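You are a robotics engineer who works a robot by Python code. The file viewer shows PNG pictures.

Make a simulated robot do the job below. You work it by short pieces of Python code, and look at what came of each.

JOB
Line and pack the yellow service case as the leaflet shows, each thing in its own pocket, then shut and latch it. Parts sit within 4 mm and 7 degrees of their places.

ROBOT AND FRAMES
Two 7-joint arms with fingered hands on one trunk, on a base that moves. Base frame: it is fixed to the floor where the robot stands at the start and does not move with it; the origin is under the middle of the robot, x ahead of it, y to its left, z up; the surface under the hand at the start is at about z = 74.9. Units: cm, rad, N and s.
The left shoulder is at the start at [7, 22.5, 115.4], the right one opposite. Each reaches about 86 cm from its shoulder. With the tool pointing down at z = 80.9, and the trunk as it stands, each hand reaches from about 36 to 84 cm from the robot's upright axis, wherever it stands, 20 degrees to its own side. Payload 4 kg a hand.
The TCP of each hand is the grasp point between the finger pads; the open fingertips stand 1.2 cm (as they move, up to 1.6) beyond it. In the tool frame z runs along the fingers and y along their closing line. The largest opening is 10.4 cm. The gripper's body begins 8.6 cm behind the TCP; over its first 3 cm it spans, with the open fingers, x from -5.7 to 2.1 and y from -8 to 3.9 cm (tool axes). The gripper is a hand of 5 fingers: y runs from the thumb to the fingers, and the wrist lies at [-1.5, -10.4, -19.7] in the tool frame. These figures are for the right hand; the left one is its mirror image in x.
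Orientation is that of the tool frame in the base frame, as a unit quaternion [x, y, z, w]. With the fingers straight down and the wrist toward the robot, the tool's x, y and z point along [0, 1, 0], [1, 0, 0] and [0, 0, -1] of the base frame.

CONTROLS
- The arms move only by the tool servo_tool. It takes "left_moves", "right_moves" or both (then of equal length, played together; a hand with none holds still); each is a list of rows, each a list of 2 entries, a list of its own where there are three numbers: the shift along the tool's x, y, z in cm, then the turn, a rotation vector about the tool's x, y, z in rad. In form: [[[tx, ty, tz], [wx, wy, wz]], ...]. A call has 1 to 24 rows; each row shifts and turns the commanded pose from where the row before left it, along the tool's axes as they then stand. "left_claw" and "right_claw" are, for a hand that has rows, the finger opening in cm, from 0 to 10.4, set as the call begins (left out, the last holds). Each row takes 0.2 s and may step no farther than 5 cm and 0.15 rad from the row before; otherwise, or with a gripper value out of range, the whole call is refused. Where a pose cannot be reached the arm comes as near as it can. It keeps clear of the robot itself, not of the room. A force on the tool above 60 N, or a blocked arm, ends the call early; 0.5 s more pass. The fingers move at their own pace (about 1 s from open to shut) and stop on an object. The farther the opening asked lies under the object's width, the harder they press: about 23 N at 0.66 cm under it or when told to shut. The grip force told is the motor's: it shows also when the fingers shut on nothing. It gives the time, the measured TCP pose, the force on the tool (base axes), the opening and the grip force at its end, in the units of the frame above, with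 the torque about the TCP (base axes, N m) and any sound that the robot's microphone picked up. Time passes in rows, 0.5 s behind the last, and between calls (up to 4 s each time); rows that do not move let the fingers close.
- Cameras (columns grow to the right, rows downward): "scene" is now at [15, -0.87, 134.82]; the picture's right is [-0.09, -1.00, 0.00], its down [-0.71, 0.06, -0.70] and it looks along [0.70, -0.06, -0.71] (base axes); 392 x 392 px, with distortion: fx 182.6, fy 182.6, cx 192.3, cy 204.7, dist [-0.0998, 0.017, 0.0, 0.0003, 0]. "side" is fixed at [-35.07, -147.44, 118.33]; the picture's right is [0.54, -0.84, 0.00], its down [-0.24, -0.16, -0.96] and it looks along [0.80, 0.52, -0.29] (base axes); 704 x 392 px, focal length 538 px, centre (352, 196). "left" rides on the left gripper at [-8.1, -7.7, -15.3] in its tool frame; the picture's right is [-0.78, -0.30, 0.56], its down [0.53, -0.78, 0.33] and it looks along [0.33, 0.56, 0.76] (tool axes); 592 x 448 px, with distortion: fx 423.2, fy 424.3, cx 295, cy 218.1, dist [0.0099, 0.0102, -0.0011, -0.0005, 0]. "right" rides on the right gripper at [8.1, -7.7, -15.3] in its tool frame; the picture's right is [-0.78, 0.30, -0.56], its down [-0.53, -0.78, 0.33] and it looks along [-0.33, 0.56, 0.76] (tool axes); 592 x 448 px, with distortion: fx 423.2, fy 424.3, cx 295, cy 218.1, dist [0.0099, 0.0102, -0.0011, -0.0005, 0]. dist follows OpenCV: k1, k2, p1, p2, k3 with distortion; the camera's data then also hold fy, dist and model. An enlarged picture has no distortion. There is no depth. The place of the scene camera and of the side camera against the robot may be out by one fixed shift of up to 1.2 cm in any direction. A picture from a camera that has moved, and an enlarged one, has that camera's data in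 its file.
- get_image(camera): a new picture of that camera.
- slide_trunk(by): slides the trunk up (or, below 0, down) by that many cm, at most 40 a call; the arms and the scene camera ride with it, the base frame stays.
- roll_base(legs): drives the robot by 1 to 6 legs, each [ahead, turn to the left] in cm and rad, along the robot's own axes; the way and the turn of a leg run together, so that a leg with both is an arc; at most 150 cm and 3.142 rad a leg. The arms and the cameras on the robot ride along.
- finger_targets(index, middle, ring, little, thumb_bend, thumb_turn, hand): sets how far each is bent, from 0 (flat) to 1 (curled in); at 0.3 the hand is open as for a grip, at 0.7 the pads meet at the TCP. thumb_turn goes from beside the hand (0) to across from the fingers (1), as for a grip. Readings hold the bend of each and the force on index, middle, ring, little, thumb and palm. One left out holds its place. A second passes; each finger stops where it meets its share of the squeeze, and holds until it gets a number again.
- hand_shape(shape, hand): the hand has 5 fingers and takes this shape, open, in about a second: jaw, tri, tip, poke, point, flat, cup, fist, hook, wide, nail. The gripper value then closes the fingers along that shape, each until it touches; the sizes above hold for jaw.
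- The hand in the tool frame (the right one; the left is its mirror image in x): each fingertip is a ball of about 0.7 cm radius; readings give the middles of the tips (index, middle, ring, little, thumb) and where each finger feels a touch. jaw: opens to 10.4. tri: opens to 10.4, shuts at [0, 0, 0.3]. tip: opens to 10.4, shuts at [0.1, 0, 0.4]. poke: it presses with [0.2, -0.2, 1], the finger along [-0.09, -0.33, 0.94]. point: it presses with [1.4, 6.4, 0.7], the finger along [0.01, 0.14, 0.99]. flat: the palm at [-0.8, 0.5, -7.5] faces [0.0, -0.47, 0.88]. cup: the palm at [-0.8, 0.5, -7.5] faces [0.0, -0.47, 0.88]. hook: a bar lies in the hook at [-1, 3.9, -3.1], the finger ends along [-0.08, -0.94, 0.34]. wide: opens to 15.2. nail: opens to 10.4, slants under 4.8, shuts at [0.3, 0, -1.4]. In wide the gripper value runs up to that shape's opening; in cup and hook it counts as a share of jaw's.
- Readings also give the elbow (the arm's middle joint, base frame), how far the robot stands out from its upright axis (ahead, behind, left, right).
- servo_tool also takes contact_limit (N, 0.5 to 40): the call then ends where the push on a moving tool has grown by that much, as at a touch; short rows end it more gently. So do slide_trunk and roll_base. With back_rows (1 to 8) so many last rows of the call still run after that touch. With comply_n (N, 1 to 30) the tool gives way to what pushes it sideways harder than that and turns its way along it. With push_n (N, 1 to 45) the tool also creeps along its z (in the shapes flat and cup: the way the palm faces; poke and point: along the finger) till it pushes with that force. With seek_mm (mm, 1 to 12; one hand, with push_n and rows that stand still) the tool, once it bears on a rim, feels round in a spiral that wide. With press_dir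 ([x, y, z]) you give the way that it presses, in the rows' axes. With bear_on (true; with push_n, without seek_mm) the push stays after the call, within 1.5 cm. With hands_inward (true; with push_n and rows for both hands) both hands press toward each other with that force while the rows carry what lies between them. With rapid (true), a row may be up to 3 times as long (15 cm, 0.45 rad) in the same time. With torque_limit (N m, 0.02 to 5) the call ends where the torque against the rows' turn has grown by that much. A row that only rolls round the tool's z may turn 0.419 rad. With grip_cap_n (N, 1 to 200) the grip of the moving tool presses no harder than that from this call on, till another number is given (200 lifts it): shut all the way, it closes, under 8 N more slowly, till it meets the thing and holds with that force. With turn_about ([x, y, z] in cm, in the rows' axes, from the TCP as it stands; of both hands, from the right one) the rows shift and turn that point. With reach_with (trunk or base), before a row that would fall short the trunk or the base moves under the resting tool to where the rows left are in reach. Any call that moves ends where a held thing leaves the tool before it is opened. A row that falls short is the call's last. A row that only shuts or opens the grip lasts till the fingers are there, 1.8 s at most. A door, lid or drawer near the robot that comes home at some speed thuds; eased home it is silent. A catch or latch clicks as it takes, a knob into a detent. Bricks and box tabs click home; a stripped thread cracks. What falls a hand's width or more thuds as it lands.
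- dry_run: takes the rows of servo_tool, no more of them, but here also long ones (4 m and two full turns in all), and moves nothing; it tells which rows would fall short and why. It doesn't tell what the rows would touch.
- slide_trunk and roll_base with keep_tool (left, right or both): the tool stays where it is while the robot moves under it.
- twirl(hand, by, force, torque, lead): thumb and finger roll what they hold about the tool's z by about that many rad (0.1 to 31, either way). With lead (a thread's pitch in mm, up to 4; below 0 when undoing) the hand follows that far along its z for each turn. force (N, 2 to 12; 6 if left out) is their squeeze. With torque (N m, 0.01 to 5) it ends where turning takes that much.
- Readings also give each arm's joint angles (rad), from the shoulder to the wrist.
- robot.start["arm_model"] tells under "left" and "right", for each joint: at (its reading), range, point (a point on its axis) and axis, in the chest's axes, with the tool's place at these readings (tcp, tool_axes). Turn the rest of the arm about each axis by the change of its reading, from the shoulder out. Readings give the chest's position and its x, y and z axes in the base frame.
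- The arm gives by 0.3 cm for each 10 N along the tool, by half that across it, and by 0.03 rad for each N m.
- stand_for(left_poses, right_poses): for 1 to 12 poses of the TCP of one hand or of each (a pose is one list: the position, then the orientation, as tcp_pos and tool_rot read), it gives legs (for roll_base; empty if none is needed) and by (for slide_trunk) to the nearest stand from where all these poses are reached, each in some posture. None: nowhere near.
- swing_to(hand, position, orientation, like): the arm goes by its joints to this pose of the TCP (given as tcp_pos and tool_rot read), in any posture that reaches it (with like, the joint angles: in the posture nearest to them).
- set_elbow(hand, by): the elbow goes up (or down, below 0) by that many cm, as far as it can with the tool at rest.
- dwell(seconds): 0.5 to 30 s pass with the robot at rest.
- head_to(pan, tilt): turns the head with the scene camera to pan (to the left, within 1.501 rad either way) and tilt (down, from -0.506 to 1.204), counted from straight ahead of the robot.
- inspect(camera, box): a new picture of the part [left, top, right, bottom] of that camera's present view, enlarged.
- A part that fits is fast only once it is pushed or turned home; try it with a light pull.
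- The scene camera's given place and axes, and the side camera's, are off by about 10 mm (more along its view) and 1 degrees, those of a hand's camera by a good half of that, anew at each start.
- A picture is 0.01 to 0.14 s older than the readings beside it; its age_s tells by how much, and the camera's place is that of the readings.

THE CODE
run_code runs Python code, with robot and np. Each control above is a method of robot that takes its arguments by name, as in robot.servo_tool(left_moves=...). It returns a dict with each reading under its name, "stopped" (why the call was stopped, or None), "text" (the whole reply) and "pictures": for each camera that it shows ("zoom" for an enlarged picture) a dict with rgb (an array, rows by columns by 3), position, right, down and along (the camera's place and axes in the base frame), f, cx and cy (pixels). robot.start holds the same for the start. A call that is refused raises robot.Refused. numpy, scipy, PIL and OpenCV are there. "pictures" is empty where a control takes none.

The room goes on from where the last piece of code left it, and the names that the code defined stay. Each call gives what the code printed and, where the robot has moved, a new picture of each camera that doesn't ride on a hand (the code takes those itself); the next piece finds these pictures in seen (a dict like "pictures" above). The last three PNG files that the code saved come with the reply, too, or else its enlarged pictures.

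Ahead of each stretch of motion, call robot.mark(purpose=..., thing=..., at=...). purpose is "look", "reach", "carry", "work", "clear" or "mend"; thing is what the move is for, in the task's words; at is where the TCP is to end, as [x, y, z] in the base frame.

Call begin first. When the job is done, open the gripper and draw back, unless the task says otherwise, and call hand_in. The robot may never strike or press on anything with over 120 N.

Request:
begin()

```text
The code runs in /workdir/runs/start0.
time_s: 0.0
left_tcp_pos: [52.25, 22.93, 97.27]
left_tool_rot: [0.707, 0.707, 0.0, 0.0]
left_contact_force: [0.3, -0.9, -0.3]
left_ft_torque: [0.0, 0.0, 0.01]
left_gripper_width: 10.38
left_finger_force: 0.0
left_shape: jaw
left_bend: [0.3, 0.3, 0.3, 0.3, 0.3, 0.97]
left_finger forces: [0.0, 0.0, 0.0, 0.1, 0.0, 0.0]
left_fingertips: [[-0.61, 5.78, 0.35], [1.1, 5.94, 0.4], [2.79, 6.03, 0.0], [4.32, 5.71, -1.84], [-0.03, -5.88, 0.15]]
left_joint angles: [0.635, 0.398, -0.19, 2.117, 0.428, -1.991, 0.394]
left_elbow: [26.75, 34.91, 91.93]
right_tcp_pos: [46.12, -26.37, 99.83]
right_tool_rot: [0.707, 0.707, -0.001, 0.0]
right_contact_force: [0.1, -0.4, 0.0]
right_ft_torque: [0.01, -0.03, 0.01]
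right_gripper_width: 10.37
right_finger_force: 0.0
right_shape: jaw
right_bend: [0.3, 0.3, 0.3, 0.3, 0.3, 0.97]
right_finger forces: [0.0, 0.1, 0.0, 0.0, 0.1, 0.0]
right_fingertips: [[0.58, 5.79, 0.24], [-1.07, 5.91, 0.44], [-2.77, 5.91, 0.06], [-4.33, 5.68, -1.92], [-0.02, -5.9, 0.15]]
right_joint angles: [0.869, 1.096, -0.595, 2.314, -2.135, 1.651, -2.225]
right_elbow: [20.42, -51.13, 106.2]
trunk travel left (down, up): [-64.9, 29.1]
robot x, y, heading: [-0.29, 0.33, 0.001]
stands out: [59.9, 27.0, 41.8, 59.2]
chest position: [0.05, -0.09, 115.55]
chest axes: [[1.0, 0.0, -0.0002], [0.0, 1.0, 0.0001], [0.0002, -0.0001, 1.0]]
head pan, tilt: [-0.086, 0.791]
at 0 s; pictures: scene, side
```

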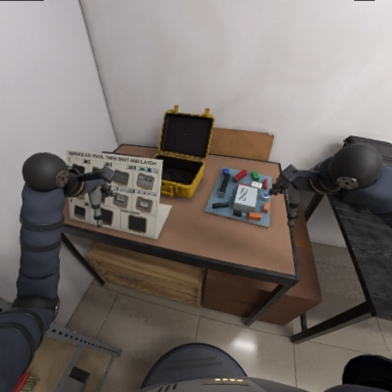

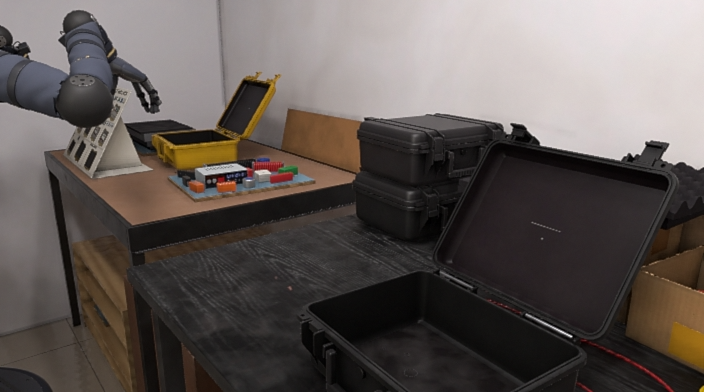

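```python
from PIL import Image
import cv2
def save(p,name,scale=1):
    im=Image.fromarray(p['rgb'])
    if scale!=1: im=im.resize((int(im.width*scale),int(im.height*scale)),Image.LANCZOS)
    im.save(name)
r=robot.inspect(camera='scene',box=[60,140,180,250]); p=r['pictures']['zoom']; print(r['text']); print(p['rgb'].shape); save(p,'a.png')
r=robot.inspect(camera='scene',box=[195,155,285,235]); save(r['pictures']['zoom'],'b.png')
r=robot.inspect(camera='scene',box=[130,95,230,205]); save(r['pictures']['zoom'],'c.png')
print(robot.start.keys())
print(robot.start['arm_model'])
```

```text
3.03 times; it has an f, cx and cy of its own
(392, 392, 3)
dict_keys(['stopped', 'text', 'time_s', 'left_tcp_pos', 'left_tool_rot', 'left_contact_force', 'left_ft_torque', 'left_gripper_width', 'left_finger_force', 'left_shape', 'left_bend', 'left_finger forces', 'left_fingertips', 'left_joint angles', 'left_elbow', 'right_tcp_pos', 'right_tool_rot', 'right_contact_force', 'right_ft_torque', 'right_gripper_width', 'right_finger_force', 'right_shape', 'right_bend', 'right_finger forces', 'right_fingertips', 'right_joint angles', 'right_elbow', 'trunk travel left (down, up)', 'robot x, y, heading', 'stands out', 'chest position', 'chest axes', 'head pan, tilt', 'pictures', 'arm_model'])
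{'left': {'at': [0.63582, 0.39794, -0.19007, 2.11743, 0.42778, -1.99142, 0.39392], 'range': [[-1.15192, 2.96706], [-0.40143, 2.56563], [-2.56563, 2.56563], [0.03491, 2.51327], [-2.86234, 2.86234], [-2.00713, 2.00713], [-3.00197, 3.00197]], 'point': [[6.98, 15.51, 0.01], [6.98, 22.51, 0.01], [12.4, 26.34, -7.34], [26.72, 34.95, -23.42], [32.76, 31.95, -15.87], [41.77, 24.57, 1.7], [45.08, 24.57, -2.69]], 'axis': [[0.0, -1.0, 0.0001], [0.8044, 0.0, 0.594], [-0.5476, -0.3875, 0.7416], [0.0741, -0.9053, -0.4183], [-0.4273, 0.3502, -0.8335], [-0.3065, -0.9234, -0.2309], [-0.602, 0.0002, 0.7985]], 'slides': [False, False, False, False, False, False, False], 'tcp': [52.22, 23.07, -18.02], 'tool_axes': [[0.0, 1.0, -0.0002], [1.0, 0.0, 0.0002], [0.0002, -0.0002, -1.0]]}, 'right': {'at': [0.86917, 1.09589, -0.59446, 2.315, -2.13454, 1.65056, -2.22529], 'range': [[-1.15192, 2.96706], [-0.40143, 2.56563], [-2.56563, 2.56563], [0.03491, 2.51327], [-2.86234, 2.86234], [-2.00713, 2.00713], [-3.00197, 3.00197]], 'point': [[6.98, -15.49, 0.01], [6.98, -22.49, 0.01], [10.44, -31.3, -2.91], [20.34, -51.33, -9.1], [26.42, -44.45, -4.86], [35.63, -27.78, 4.18], [38.94, -27.78, -0.21]], 'axis': [[0.0, -1.0, 0.0001], [-0.6453, 0.0, -0.7639], [0.3493, -0.8894, -0.295], [-0.2014, -0.3787, 0.9033], [0.4366, 0.7908, 0.4289], [-0.6335, 0.6087, -0.4776], [0.6019, -0.0001, -0.7985]], 'slides': [False, False, False, False, False, False, False], 'tcp': [46.07, -26.28, -15.54], 'tool_axes': [[0.0001, 1.0, -0.0001], [1.0, -0.0001, 0.0001], [0.0001, -0.0001, -1.0]]}}
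at 0 s; pictures: a.png, b.png, c.png
```

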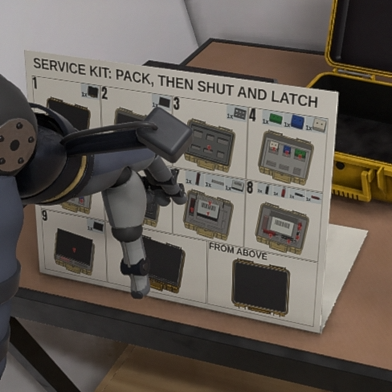

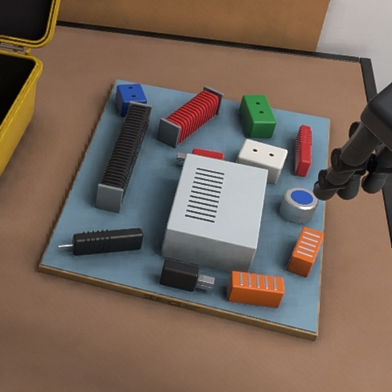

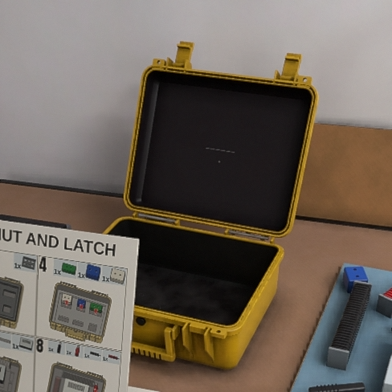

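```python
r=robot.get_image(camera='left'); print(r['text']); save(r['pictures']['left'],'a.png',1.5)
print({k:v for k,v in r['pictures']['left'].items() if k!='rgb'})
r=robot.get_image(camera='right'); save(r['pictures']['right'],'b.png',1.5)
r=robot.inspect(camera='side',box=[40,60,330,220]); save(r['pictures']['zoom'],'c.png',1.5)
```

```text
taken
{'position': array([ 44.63,  15.14, 112.64]), 'right': array([-0.2944, -0.7766, -0.5569]), 'down': array([-0.7772,  0.5336, -0.3333]), 'along': array([ 0.556 ,  0.3347, -0.7607]), 'f': 423.2, 'cx': 295.0, 'cy': 218.1, 'fy': 424.3, 'dist': array([ 0.0099,  0.0102, -0.0011, -0.0005,  0.    ]), 'model': 'radial', 'age_s': 0.025}
at 0 s; pictures: a.png, b.png, c.png
```

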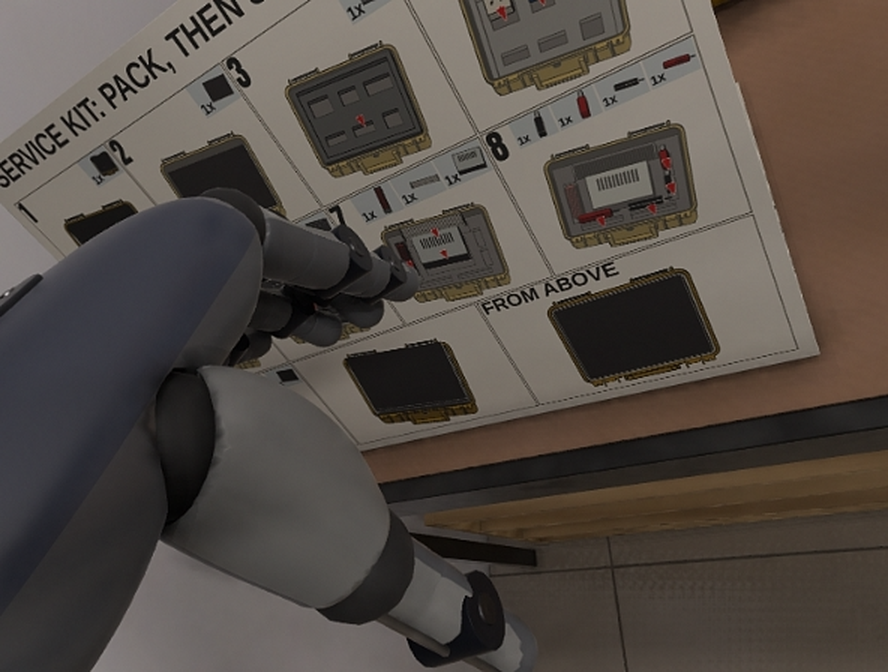

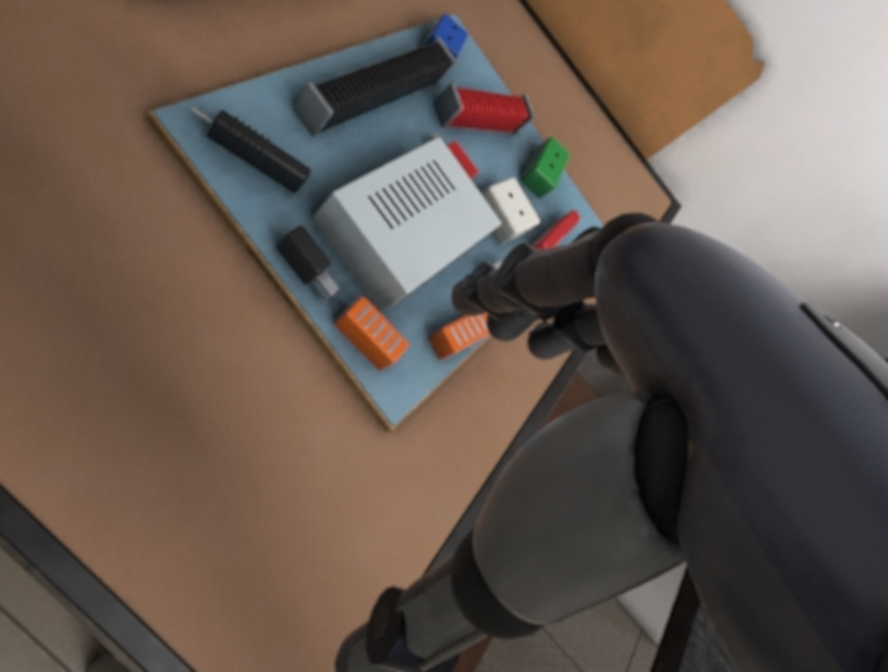

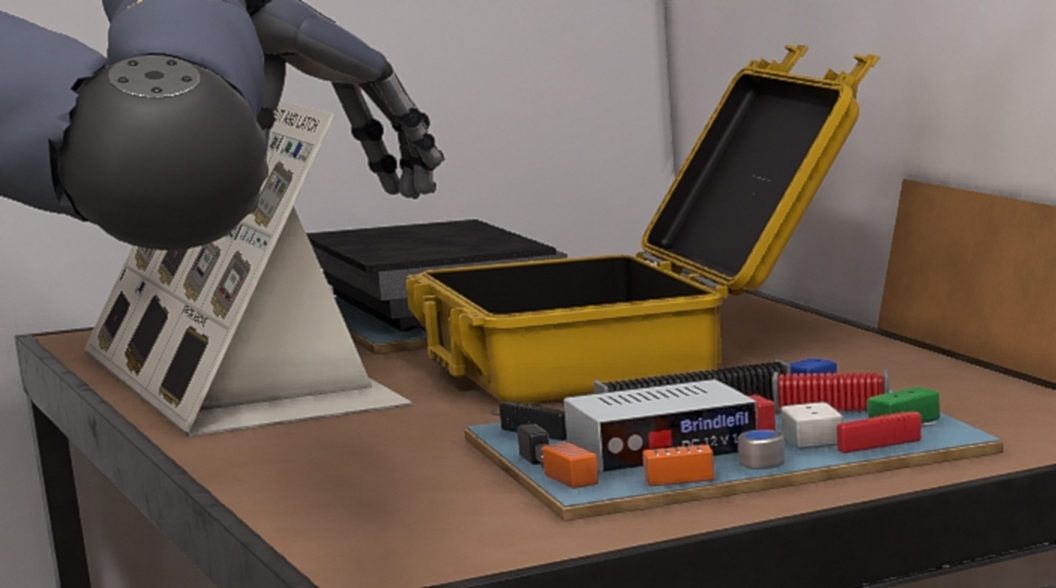

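```python
def zoom(cam,box,name=None,scale=2):
    r=robot.inspect(camera=cam,box=[int(b) for b in box]); p=r['pictures']['zoom']
    if name: save(p,name,scale)
    return p
zoom('scene',[105,160,170,225],'a.png')
zoom('scene',[62,145,127,210],'b.png')
zoom('scene',[62,185,127,250],'c.png')
```

```text
at 0 s; pictures: a.png, b.png, c.png
```

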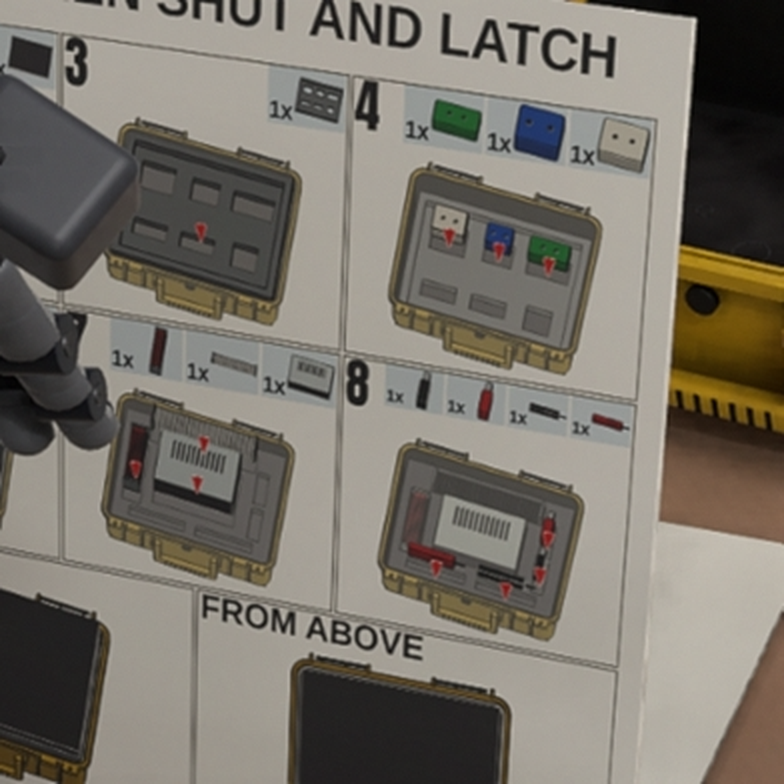

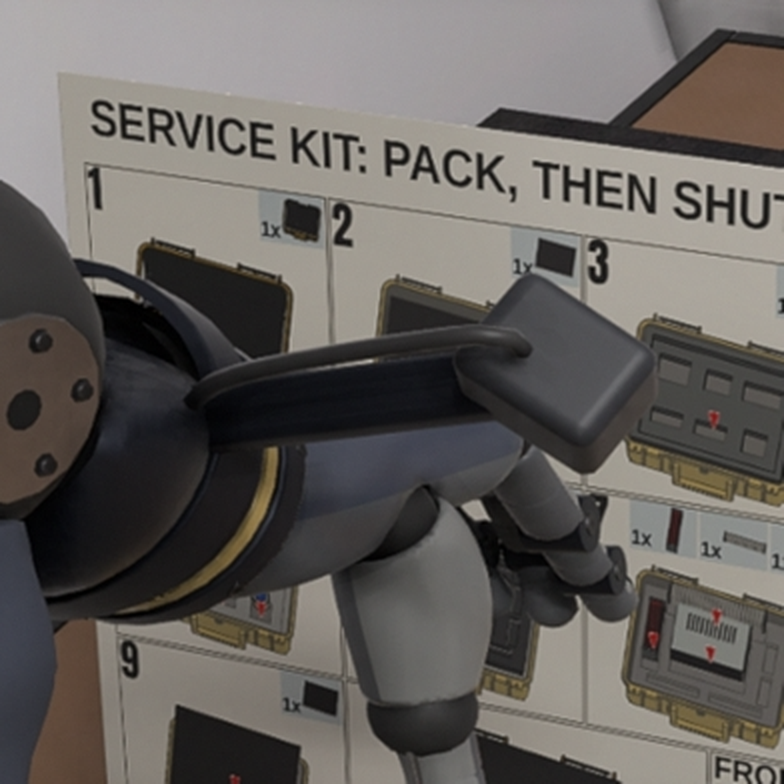

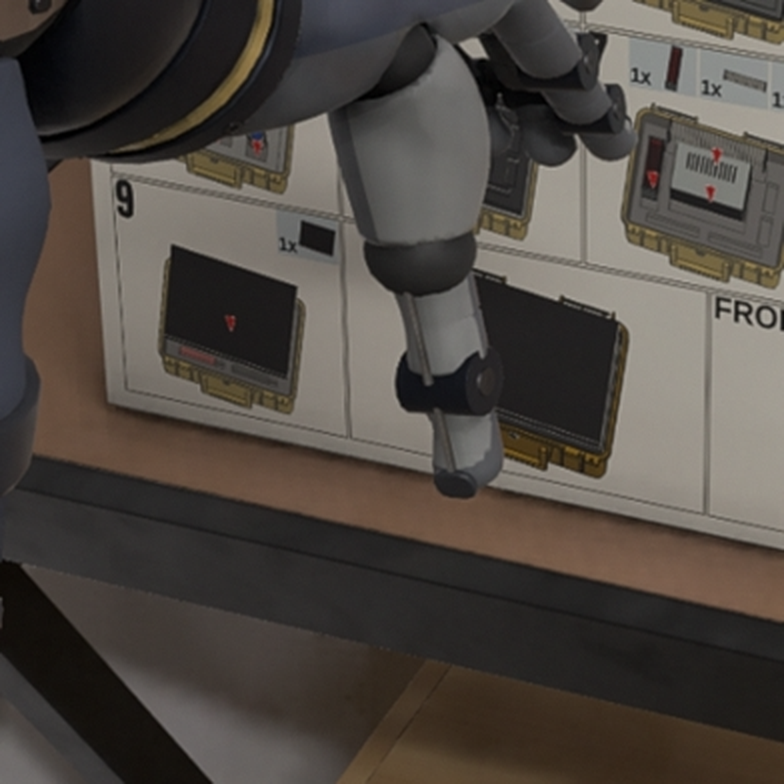

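```python
zoom('left',[320,30,490,180],'a.png',1.7)
zoom('left',[190,90,360,240],'b.png',1.7)
zoom('left',[150,0,320,130],'c.png',1.7)
```

```text
at 0 s; pictures: a.png, b.png, c.png
```

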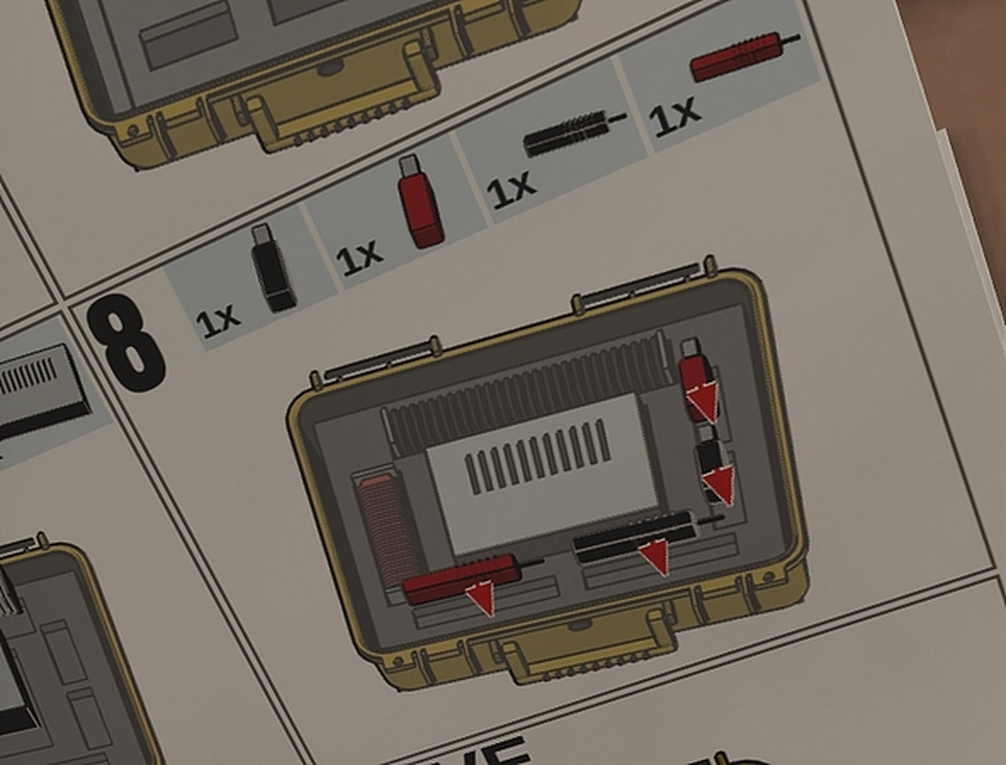

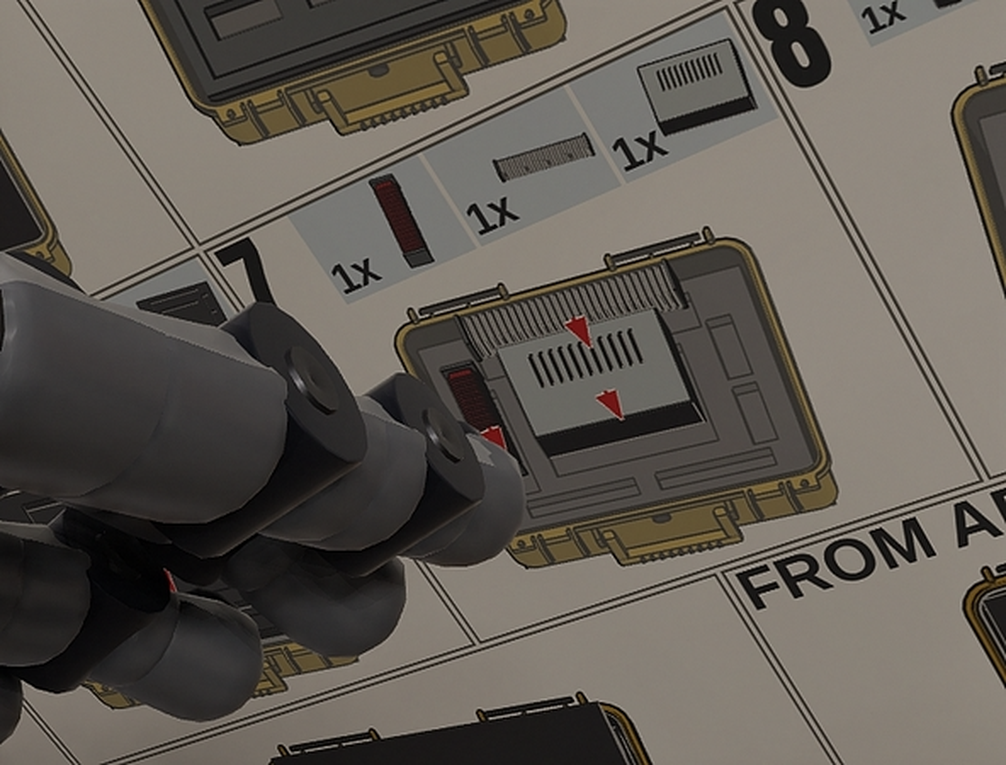

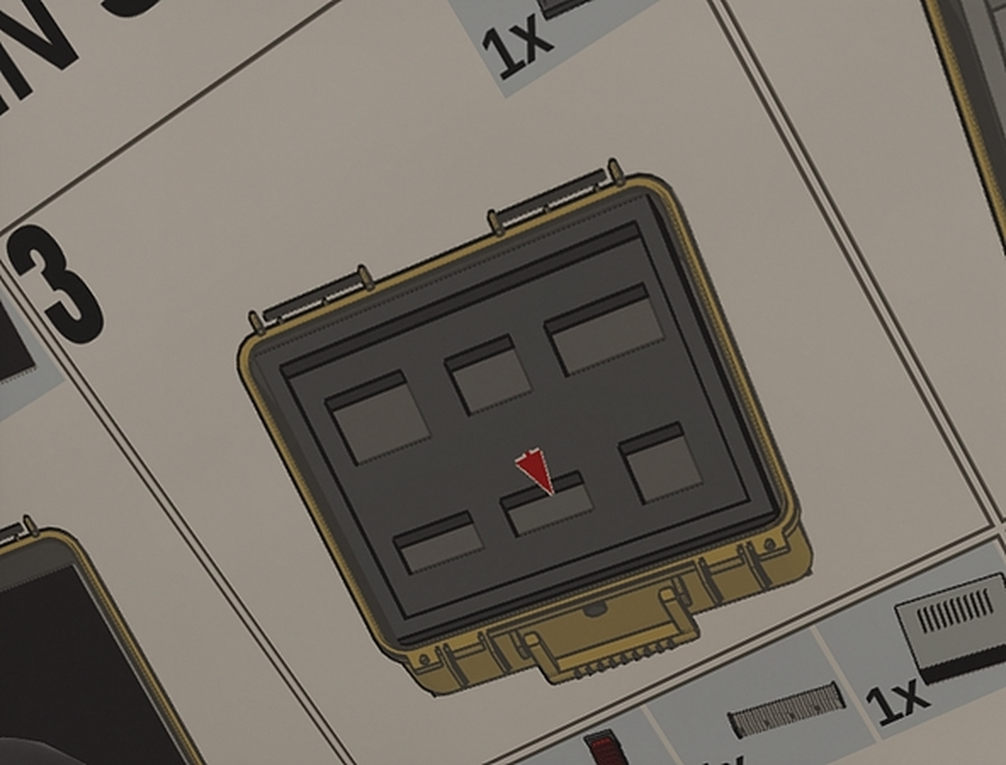

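```python
from scipy.spatial.transform import Rotation as Rot
from PIL import ImageDraw
np.set_printoptions(precision=2,suppress=True,linewidth=160)
def Kof(p): return np.array([[p['f'],0,p['cx']],[0,p.get('fy',p['f']),p['cy']],[0,0,1.]])
def Rof(p):
    M=np.array([p['right'],p['down'],p['along']],float)
    U,_,Vt=np.linalg.svd(M); return U@Vt
def ray(p,uv):
    d=p.get('dist',None)
    if d is not None:
        xy=cv2.undistortPoints(np.array([[uv]],float),Kof(p),np.array(d,float))[0,0]
    else: xy=((uv[0]-p['cx'])/p['f'],(uv[1]-p['cy'])/p.get('fy',p['f']))
    v=Rof(p).T@np.array([xy[0],xy[1],1.]); return np.array(p['position'],float),v/np.linalg.norm(v)
def onz(p,uv,z):
    o,v=ray(p,uv); return o+v*(z-o[2])/v[2]
def proj(p,P):
    P=np.atleast_2d(np.array(P,float)); c=(P-np.array(p['position']))@Rof(p).T
    d=p.get('dist',None)
    uv,_=cv2.projectPoints(c,np.zeros(3),np.zeros(3),Kof(p),np.array(d,float) if d is not None else np.zeros(5))
    return uv[:,0,:]
def tri(obs):
    A=np.zeros((3,3));b=np.zeros(3);rs=[]
    for p,uv in obs:
        o,v=ray(p,uv);M=np.eye(3)-np.outer(v,v);A+=M;b+=M@o;rs.append((o,v))
    X=np.linalg.solve(A,b); return X,[round(float(np.linalg.norm(np.cross(X-o,v))),2) for o,v in rs]
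def show(p,name,scale=2,grid=50,pts=None,gamma=1.0):
    a=p['rgb']
    if gamma!=1: a=(255*(a/255.)**gamma).astype(np.uint8)
    im=Image.fromarray(a); im=im.resize((int(im.width*scale),int(im.height*scale)),Image.LANCZOS); d=ImageDraw.Draw(im)
    if grid:
        for u in range(0,a.shape[1],grid):
            for v in range(0,a.shape[0],grid):
                x,y=(u+.5)*scale,(v+.5)*scale
                d.line([x-3,y,x+3,y],fill=(0,255,255));d.line([x,y-3,x,y+3],fill=(0,255,255))
            d.text(((u+.5)*scale+2,2),str(u),fill=(0,255,255))
        for v in range(0,a.shape[0],grid): d.text((2,(v+.5)*scale+2),str(v),fill=(0,255,255))
    if pts is not None:
        for uv in pts:
            x,y=(uv[0]+.5)*scale,(uv[1]+.5)*scale
            d.ellipse([x-2,y-2,x+2,y+2],outline=(255,0,255))
    im.save(name)
S0=robot.start['pictures']['scene']; D0=robot.start['pictures']['side']
print({k:v for k,v in S0.items() if k!='rgb'}); print({k:v for k,v in D0.items() if k!='rgb'})
zs=zoom('scene',[130,95,230,205]); show(zs,'a.png',2.5)
zd=zoom('side',[110,65,290,180]); show(zd,'b.png',2,gamma=0.7)
zd2=zoom('side',[110,105,210,165]); show(zd2,'c.png',2,gamma=0.5)
print({k:v for k,v in zs.items() if k!='rgb'}); print({k:v for k,v in zd.items() if k!='rgb'})
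for uv in [(296,278),(281,163),(120,145),(62,226)]: print(uv,onz(S0,uv,74.9))
```

```text
{'position': array([ 15.  ,  -0.87, 134.82]), 'right': array([-0.09, -1.  ,  0.  ]), 'down': array([-0.71,  0.06, -0.7 ]), 'along': array([ 0.7 , -0.06, -0.71]), 'f': 182.6, 'cx': 192.3, 'cy': 204.7, 'fy': 182.6, 'dist': array([-0.1 ,  0.02,  0.  ,  0.  ,  0.  ]), 'model': 'radial', 'age_s': 0.027}
{'position': array([ -35.07, -147.44,  118.33]), 'right': array([ 0.54, -0.84,  0.  ]), 'down': array([-0.24, -0.16, -0.96]), 'along': array([ 0.8 ,  0.52, -0.29]), 'f': 538.5, 'cx': 352.0, 'cy': 196.0, 'age_s': 0.068}
{'position': array([ 15.  ,  -0.87, 134.82]), 'right': array([-0.09, -1.  ,  0.  ]), 'down': array([-0.71,  0.06, -0.7 ]), 'along': array([ 0.7 , -0.06, -0.71]), 'f': 619.6, 'cx': 240.4, 'cy': 390.9, 'age_s': 0.027}
{'position': array([ -35.07, -147.44,  118.33]), 'right': array([ 0.54, -0.84,  0.  ]), 'down': array([-0.24, -0.16, -0.96]), 'along': array([ 0.8 ,  0.52, -0.29]), 'f': 1835.6, 'cx': 870.1, 'cy': 446.5, 'age_s': 0.068}
(296, 278) [ 35.89 -38.29  74.9 ]
(281, 163) [105.61 -63.87  74.9 ]
(120, 145) [138.08  40.1   74.9 ]
(62, 226) [66.02 51.57 74.9 ]
at 0 s; pictures: a.png, b.png, c.png
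```

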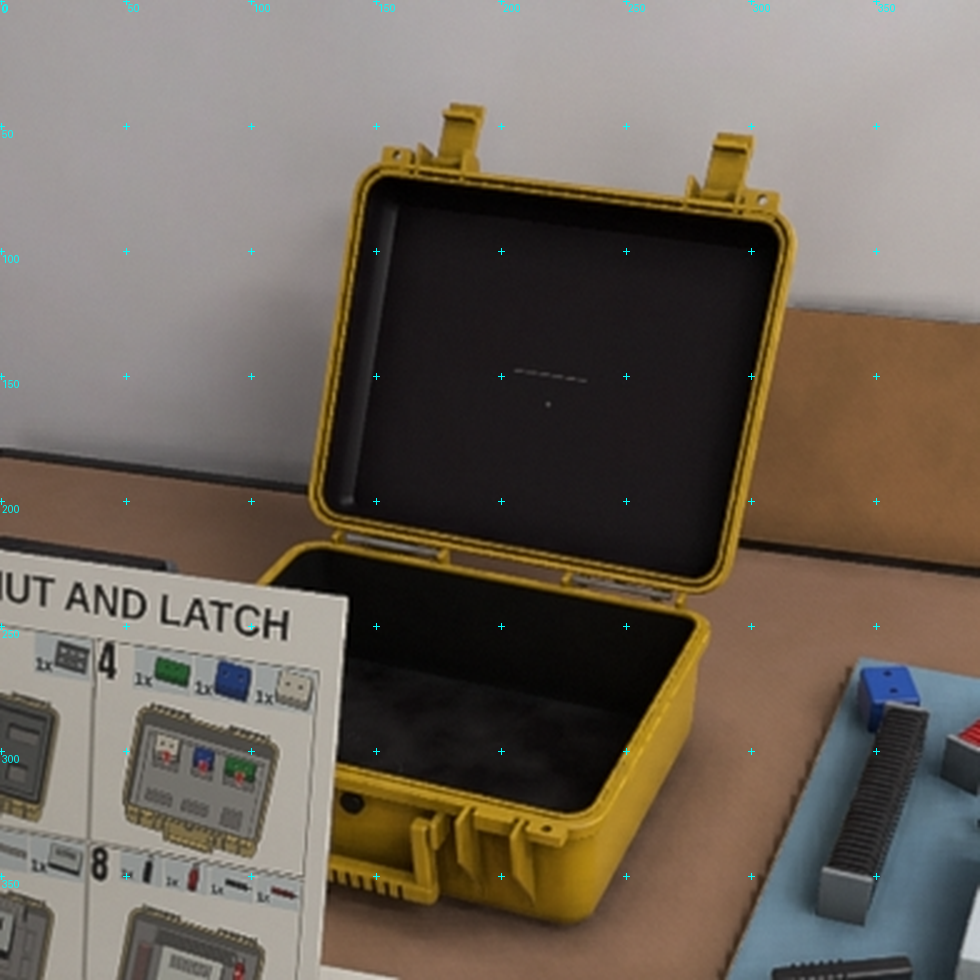

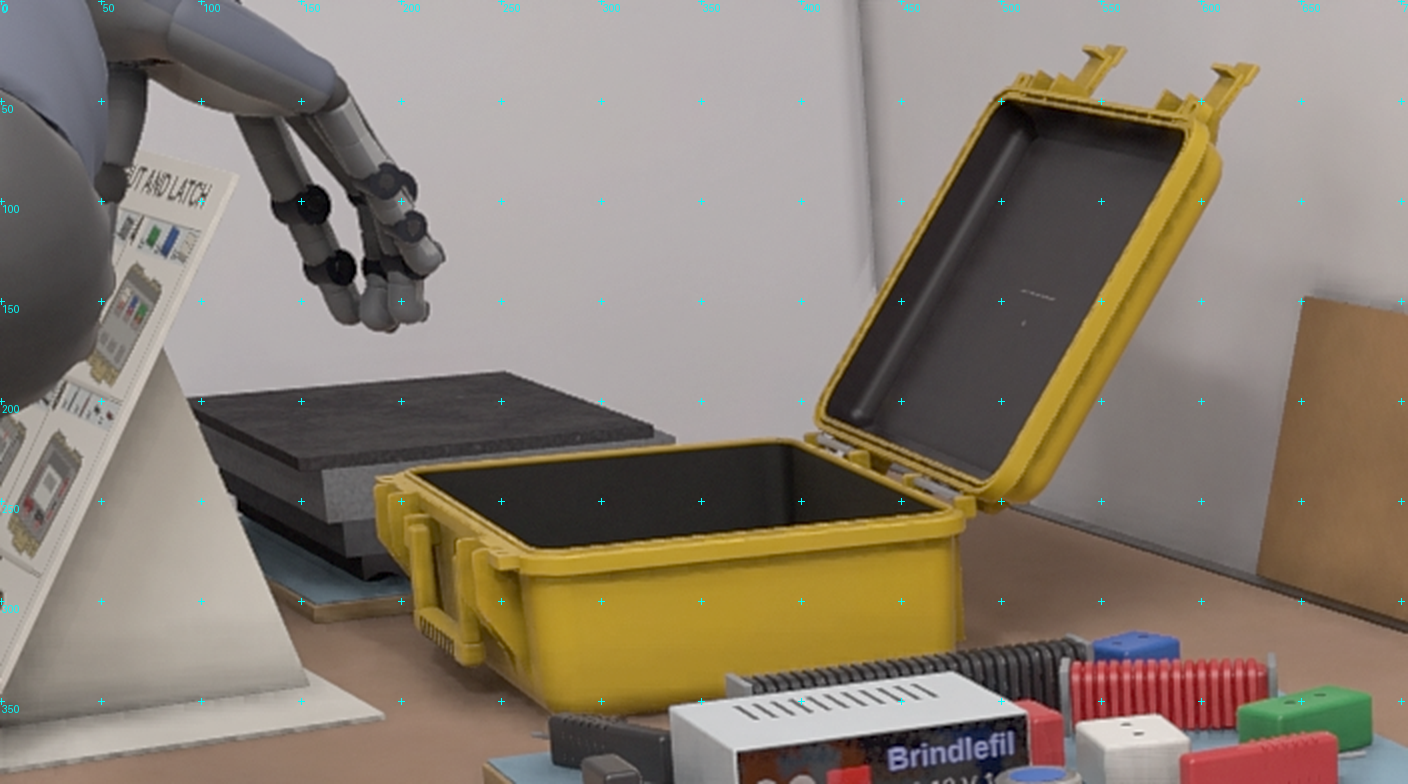

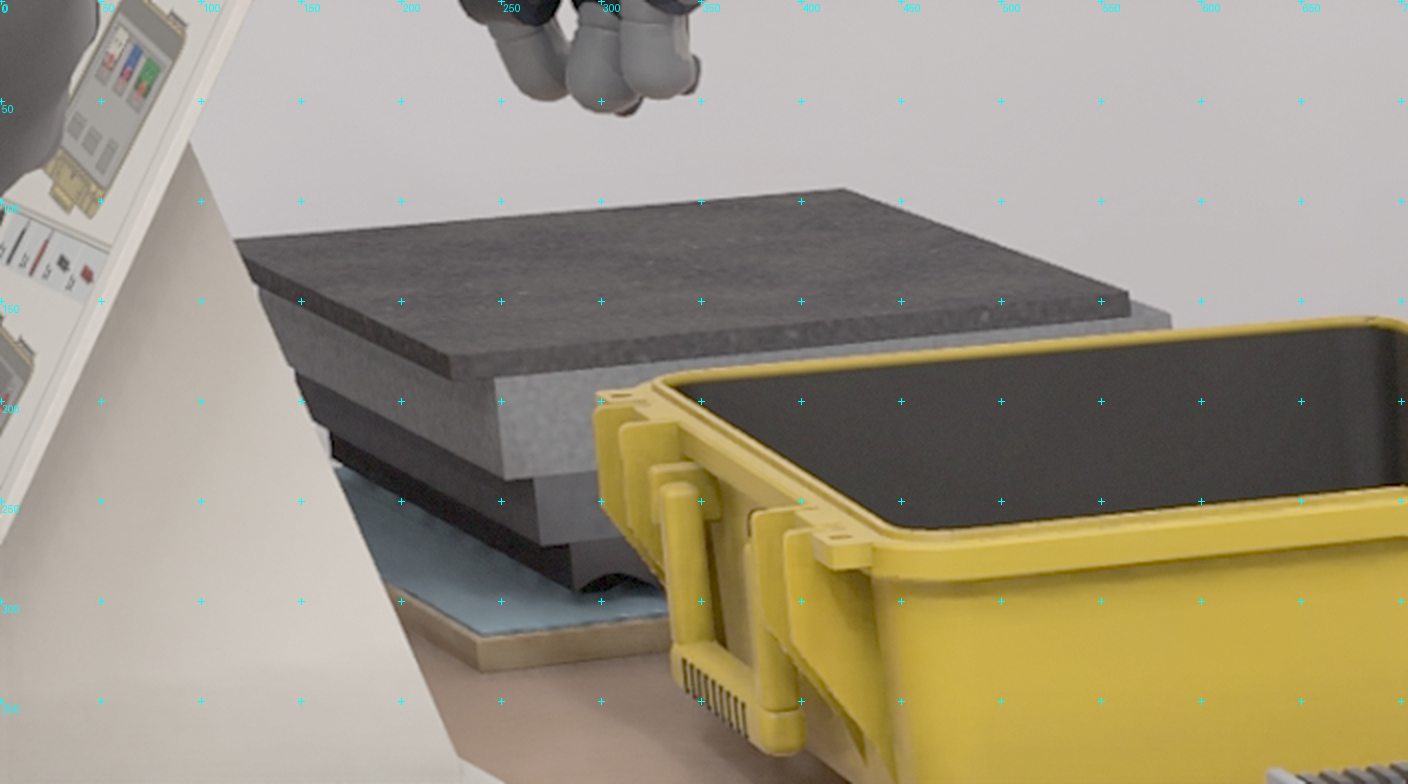

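```python
np.set_printoptions(precision=3)
print(S0['right'],S0['down'],S0['along'],D0['right'],D0['down'],D0['along'])
np.set_printoptions(precision=2)
def T2(a,b): return tri([(zs,(a[0]/2.5,a[1]/2.5)),(zd,(b[0]/2,b[1]/2))])
print('leaflet top right',T2((347,597),(237,175)))
print('latch R tip',T2((735,140),(1235,68)))
print('latch L tip',T2((465,107),(1105,48)))
print('padlock hole R',T2((546,828),(505,555)))
print('blue top',T2((890,682),(1137,638)))
print('hinge R',T2((682,598),(968,500)))
print('hinge L',T2((338,540),(812,440)))
zm=zoom('scene',[195,155,285,235]); show(zm,'a.png',2.5)
zdm=zoom('side',[160,145,325,210]); show(zdm,'b.png',2)
zl=zoom('side',[55,80,175,190]); show(zl,'c.png',2)
```

```text
[-0.086 -0.996  0.   ] [-0.708  0.061 -0.704] [ 0.701 -0.061 -0.711] [ 0.544 -0.839  0.   ] [-0.241 -0.156 -0.958] [ 0.804  0.521 -0.287]
leaflet top right (array([ 71.31,   4.58, 101.11]), [0.32, 0.32])
latch R tip (array([115.87, -17.78, 104.16]), [0.28, 0.28])
latch L tip (array([123.52,  -1.67, 104.19]), [0.29, 0.29])
padlock hole R (array([77.73, -3.5 , 83.05]), [0.35, 0.35])
blue top (array([ 96.42, -26.56,  78.14]), [0.48, 0.48])
hinge R (array([ 98.9 , -13.26,  83.34]), [0.38, 0.38])
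hinge L (array([108.57,   8.31,  82.99]), [0.44, 0.44])
at 0 s; pictures: a.png, b.png, c.png
```

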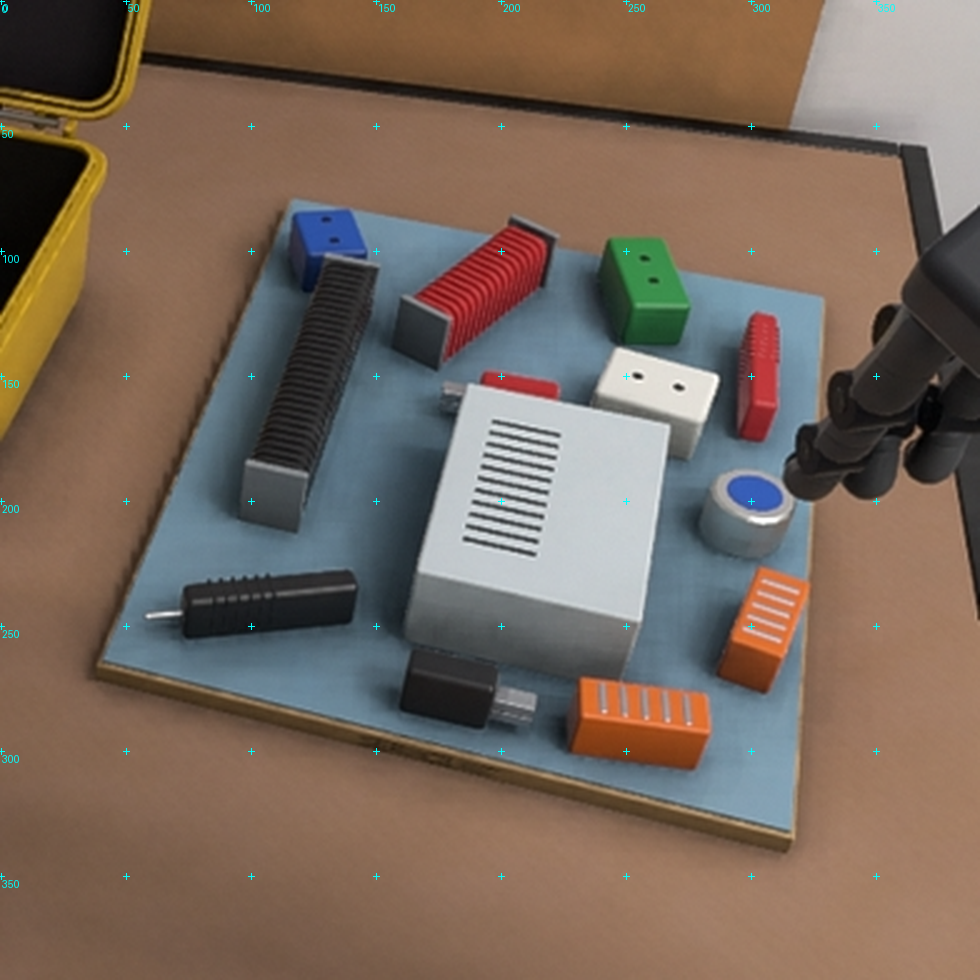

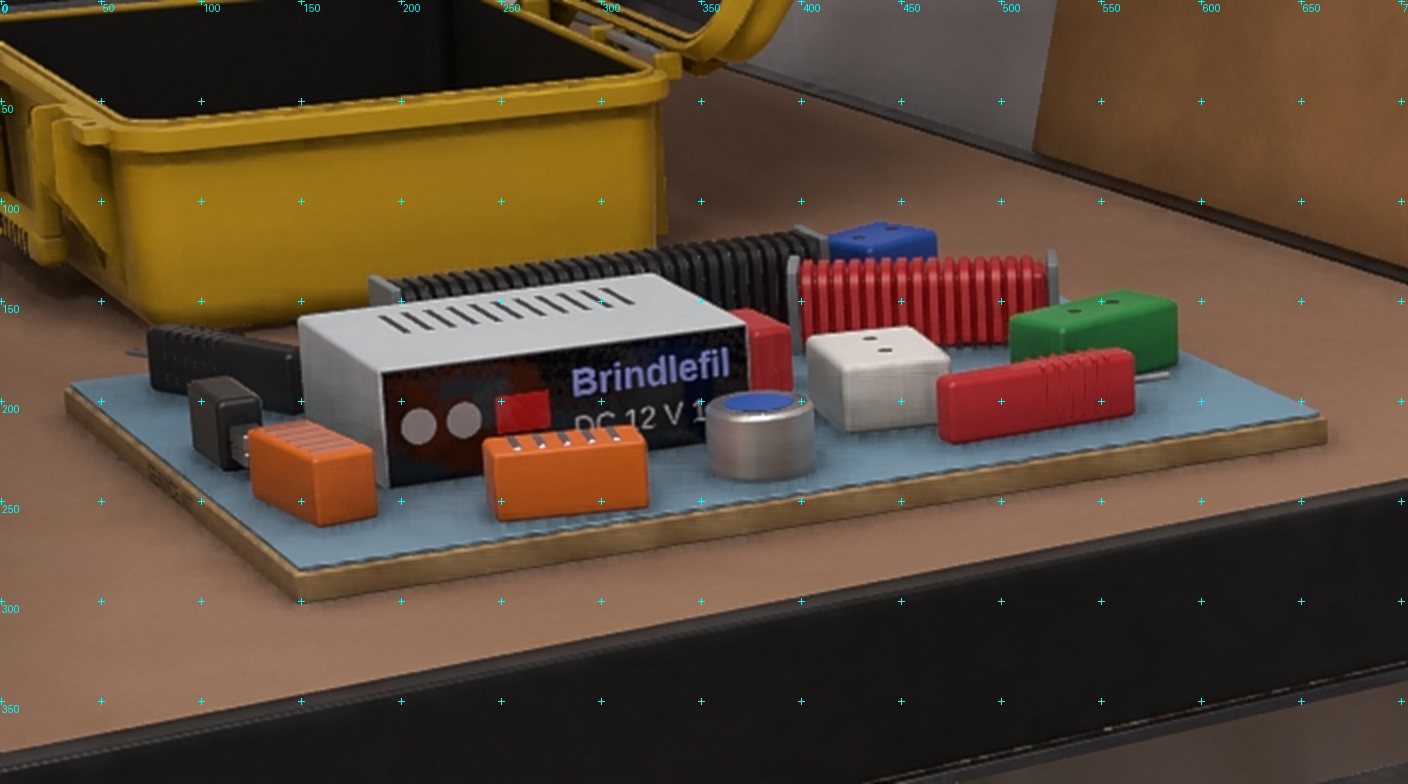

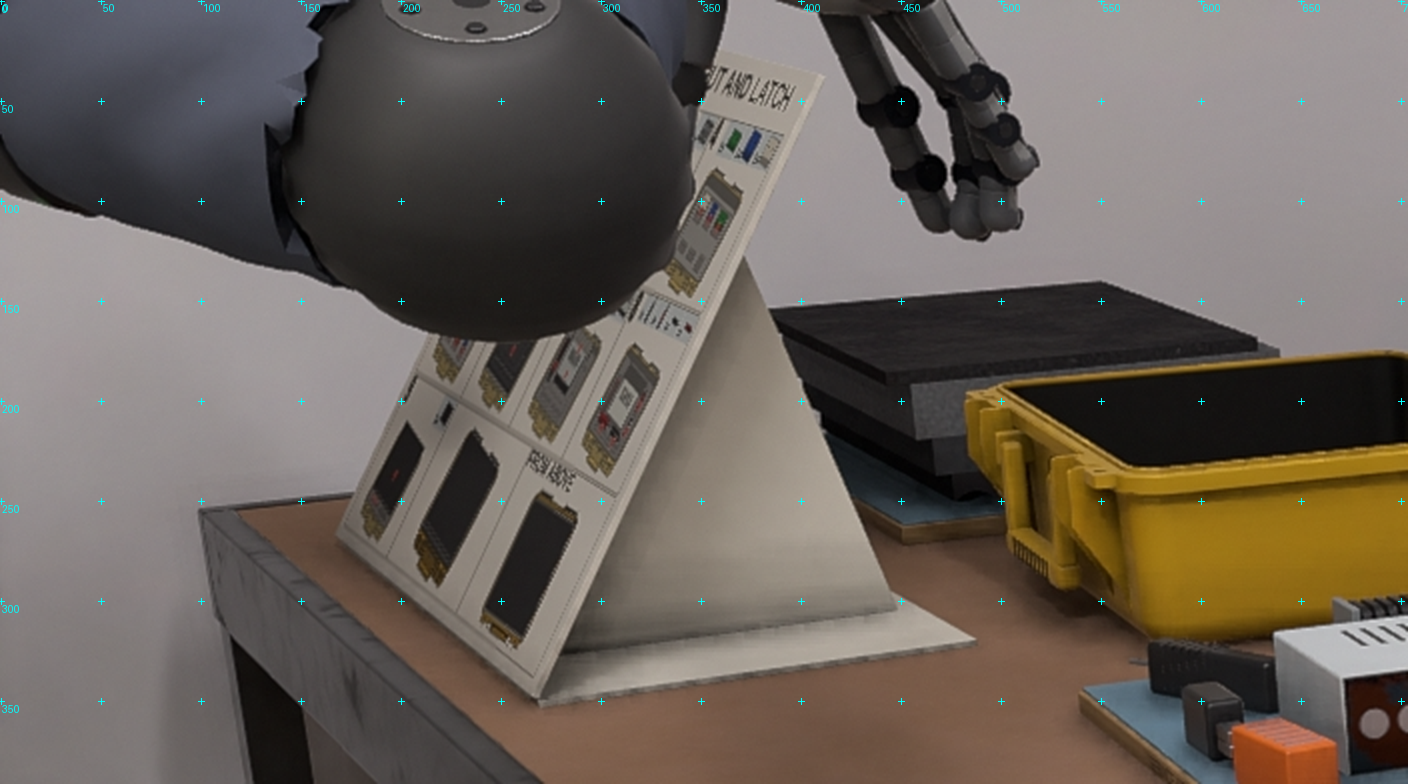

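```python
def T3(a,b): return tri([(zm,(a[0]/2.5,a[1]/2.5)),(zdm,(b[0]/2,b[1]/2))])
print('mat FL',T3((97,662),(66,388)))
print('mat FR',T3((791,833),(298,573)))
print('mat BR',T3((824,297),(1327,417)))
print('mat FR bottom',T3((789,850),(299,601)))
print('psu FL top',T3((417,571),(300,318)),'FR',T3((641,617),(383,373)),'BR',T3((668,424),(747,323)),'BL',T3((467,383),(655,274)))
for n,uv in dict(leafBR=(540,700),leafBL=(337,538),footR=(975,640),stackboard=(903,542),tableFL=(200,512)).items():
    print(n,onz(zl,(uv[0]/2,uv[1]/2),74.9))
for n,uv in dict(leafBR=(158.5,239),leafBL=(71,218),footR=(171.5,205)).items(): print(n,onz(S0,uv,74.9))
for z in (83,84,85):
  print(z,[onz(zd2,(u/2,v/2),z) for u,v in [(452,355),(1129,291),(845,188),(235,240)]])
print(onz(zd2,(575/2,591/2),75.9),onz(zd2,(478/2,671/2),74.9))
```

```text
mat FL (array([ 69.53, -11.  ,  75.62]), [0.34, 0.34])
mat FR (array([ 58.03, -36.45,  75.81]), [0.27, 0.27])
mat BR (array([ 91.77, -51.73,  75.47]), [0.29, 0.29])
mat FR bottom (array([ 57.87, -36.57,  74.94]), [0.27, 0.27])
psu FL top (array([ 69.5 , -23.99,  79.95]), [0.37, 0.37]) FR (array([ 65.95, -32.13,  80.  ]), [0.24, 0.24]) BR (array([ 77.63, -37.36,  79.91]), [0.32, 0.32]) BL (array([ 81.33, -29.31,  79.86]), [0.35, 0.35])
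leafBR [58.14 10.8  74.9 ]
leafBL [71.9  50.81 74.9 ]
footR [75.76  3.93 74.9 ]
stackboard [87.48 25.01 74.9 ]
tableFL [71.52 63.42 74.9 ]
leafBR [56.42  8.84 74.9 ]
leafBL [70.44 49.11 74.9 ]
footR [74.75  3.6  74.9 ]
83 [array([90.69, 29.22, 83.  ]), array([109.01,  21.58,  83.  ]), array([118.07,  45.72,  83.  ]), array([100.27,  53.07,  83.  ])]
84 [array([87.13, 24.22, 84.  ]), array([104.93,  16.8 ,  84.  ]), array([113.73,  40.26,  84.  ]), array([96.44, 47.39, 84.  ])]
85 [array([83.57, 19.22, 85.  ]), array([100.85,  12.01,  85.  ]), array([109.4 ,  34.79,  85.  ]), array([92.61, 41.71, 85.  ])]
[92.7  27.52 75.9 ] [87.09 24.61 74.9 ]
at 0 s; pictures: none, as the robot has not moved
```

```python
zf=zoom('scene',[60,200,340,392]); show(zf,'a.png',2.5,gamma=0.6)
show(S0,'b.png',2.5,gamma=0.7)
show(D0,'c.png',2,gamma=0.6)
r=robot.dry_run(left_moves=[[[0,0,-15],[0,0,0]],[[0,20,0],[0,0,0]]]); print(r)
```

```text
{'stopped': None, 'text': 'every row is in reach\nleft fingertips at the last pose, as now bent (base frame): [[78.0, 22.5, 112.0], [78.1, 24.2, 111.9], [78.2, 25.9, 112.3], [77.9, 27.4, 114.2], [66.3, 23.1, 112.1]]', 'every row is in reach': '', 'left fingertips at the last pose, as now bent (base frame)': [[78.0, 22.5, 112.0], [78.1, 24.2, 111.9], [78.2, 25.9, 112.3], [77.9, 27.4, 114.2], [66.3, 23.1, 112.1]], 'pictures': {}}
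at 0 s; pictures: scene, side, a.png, b.png, c.png
```

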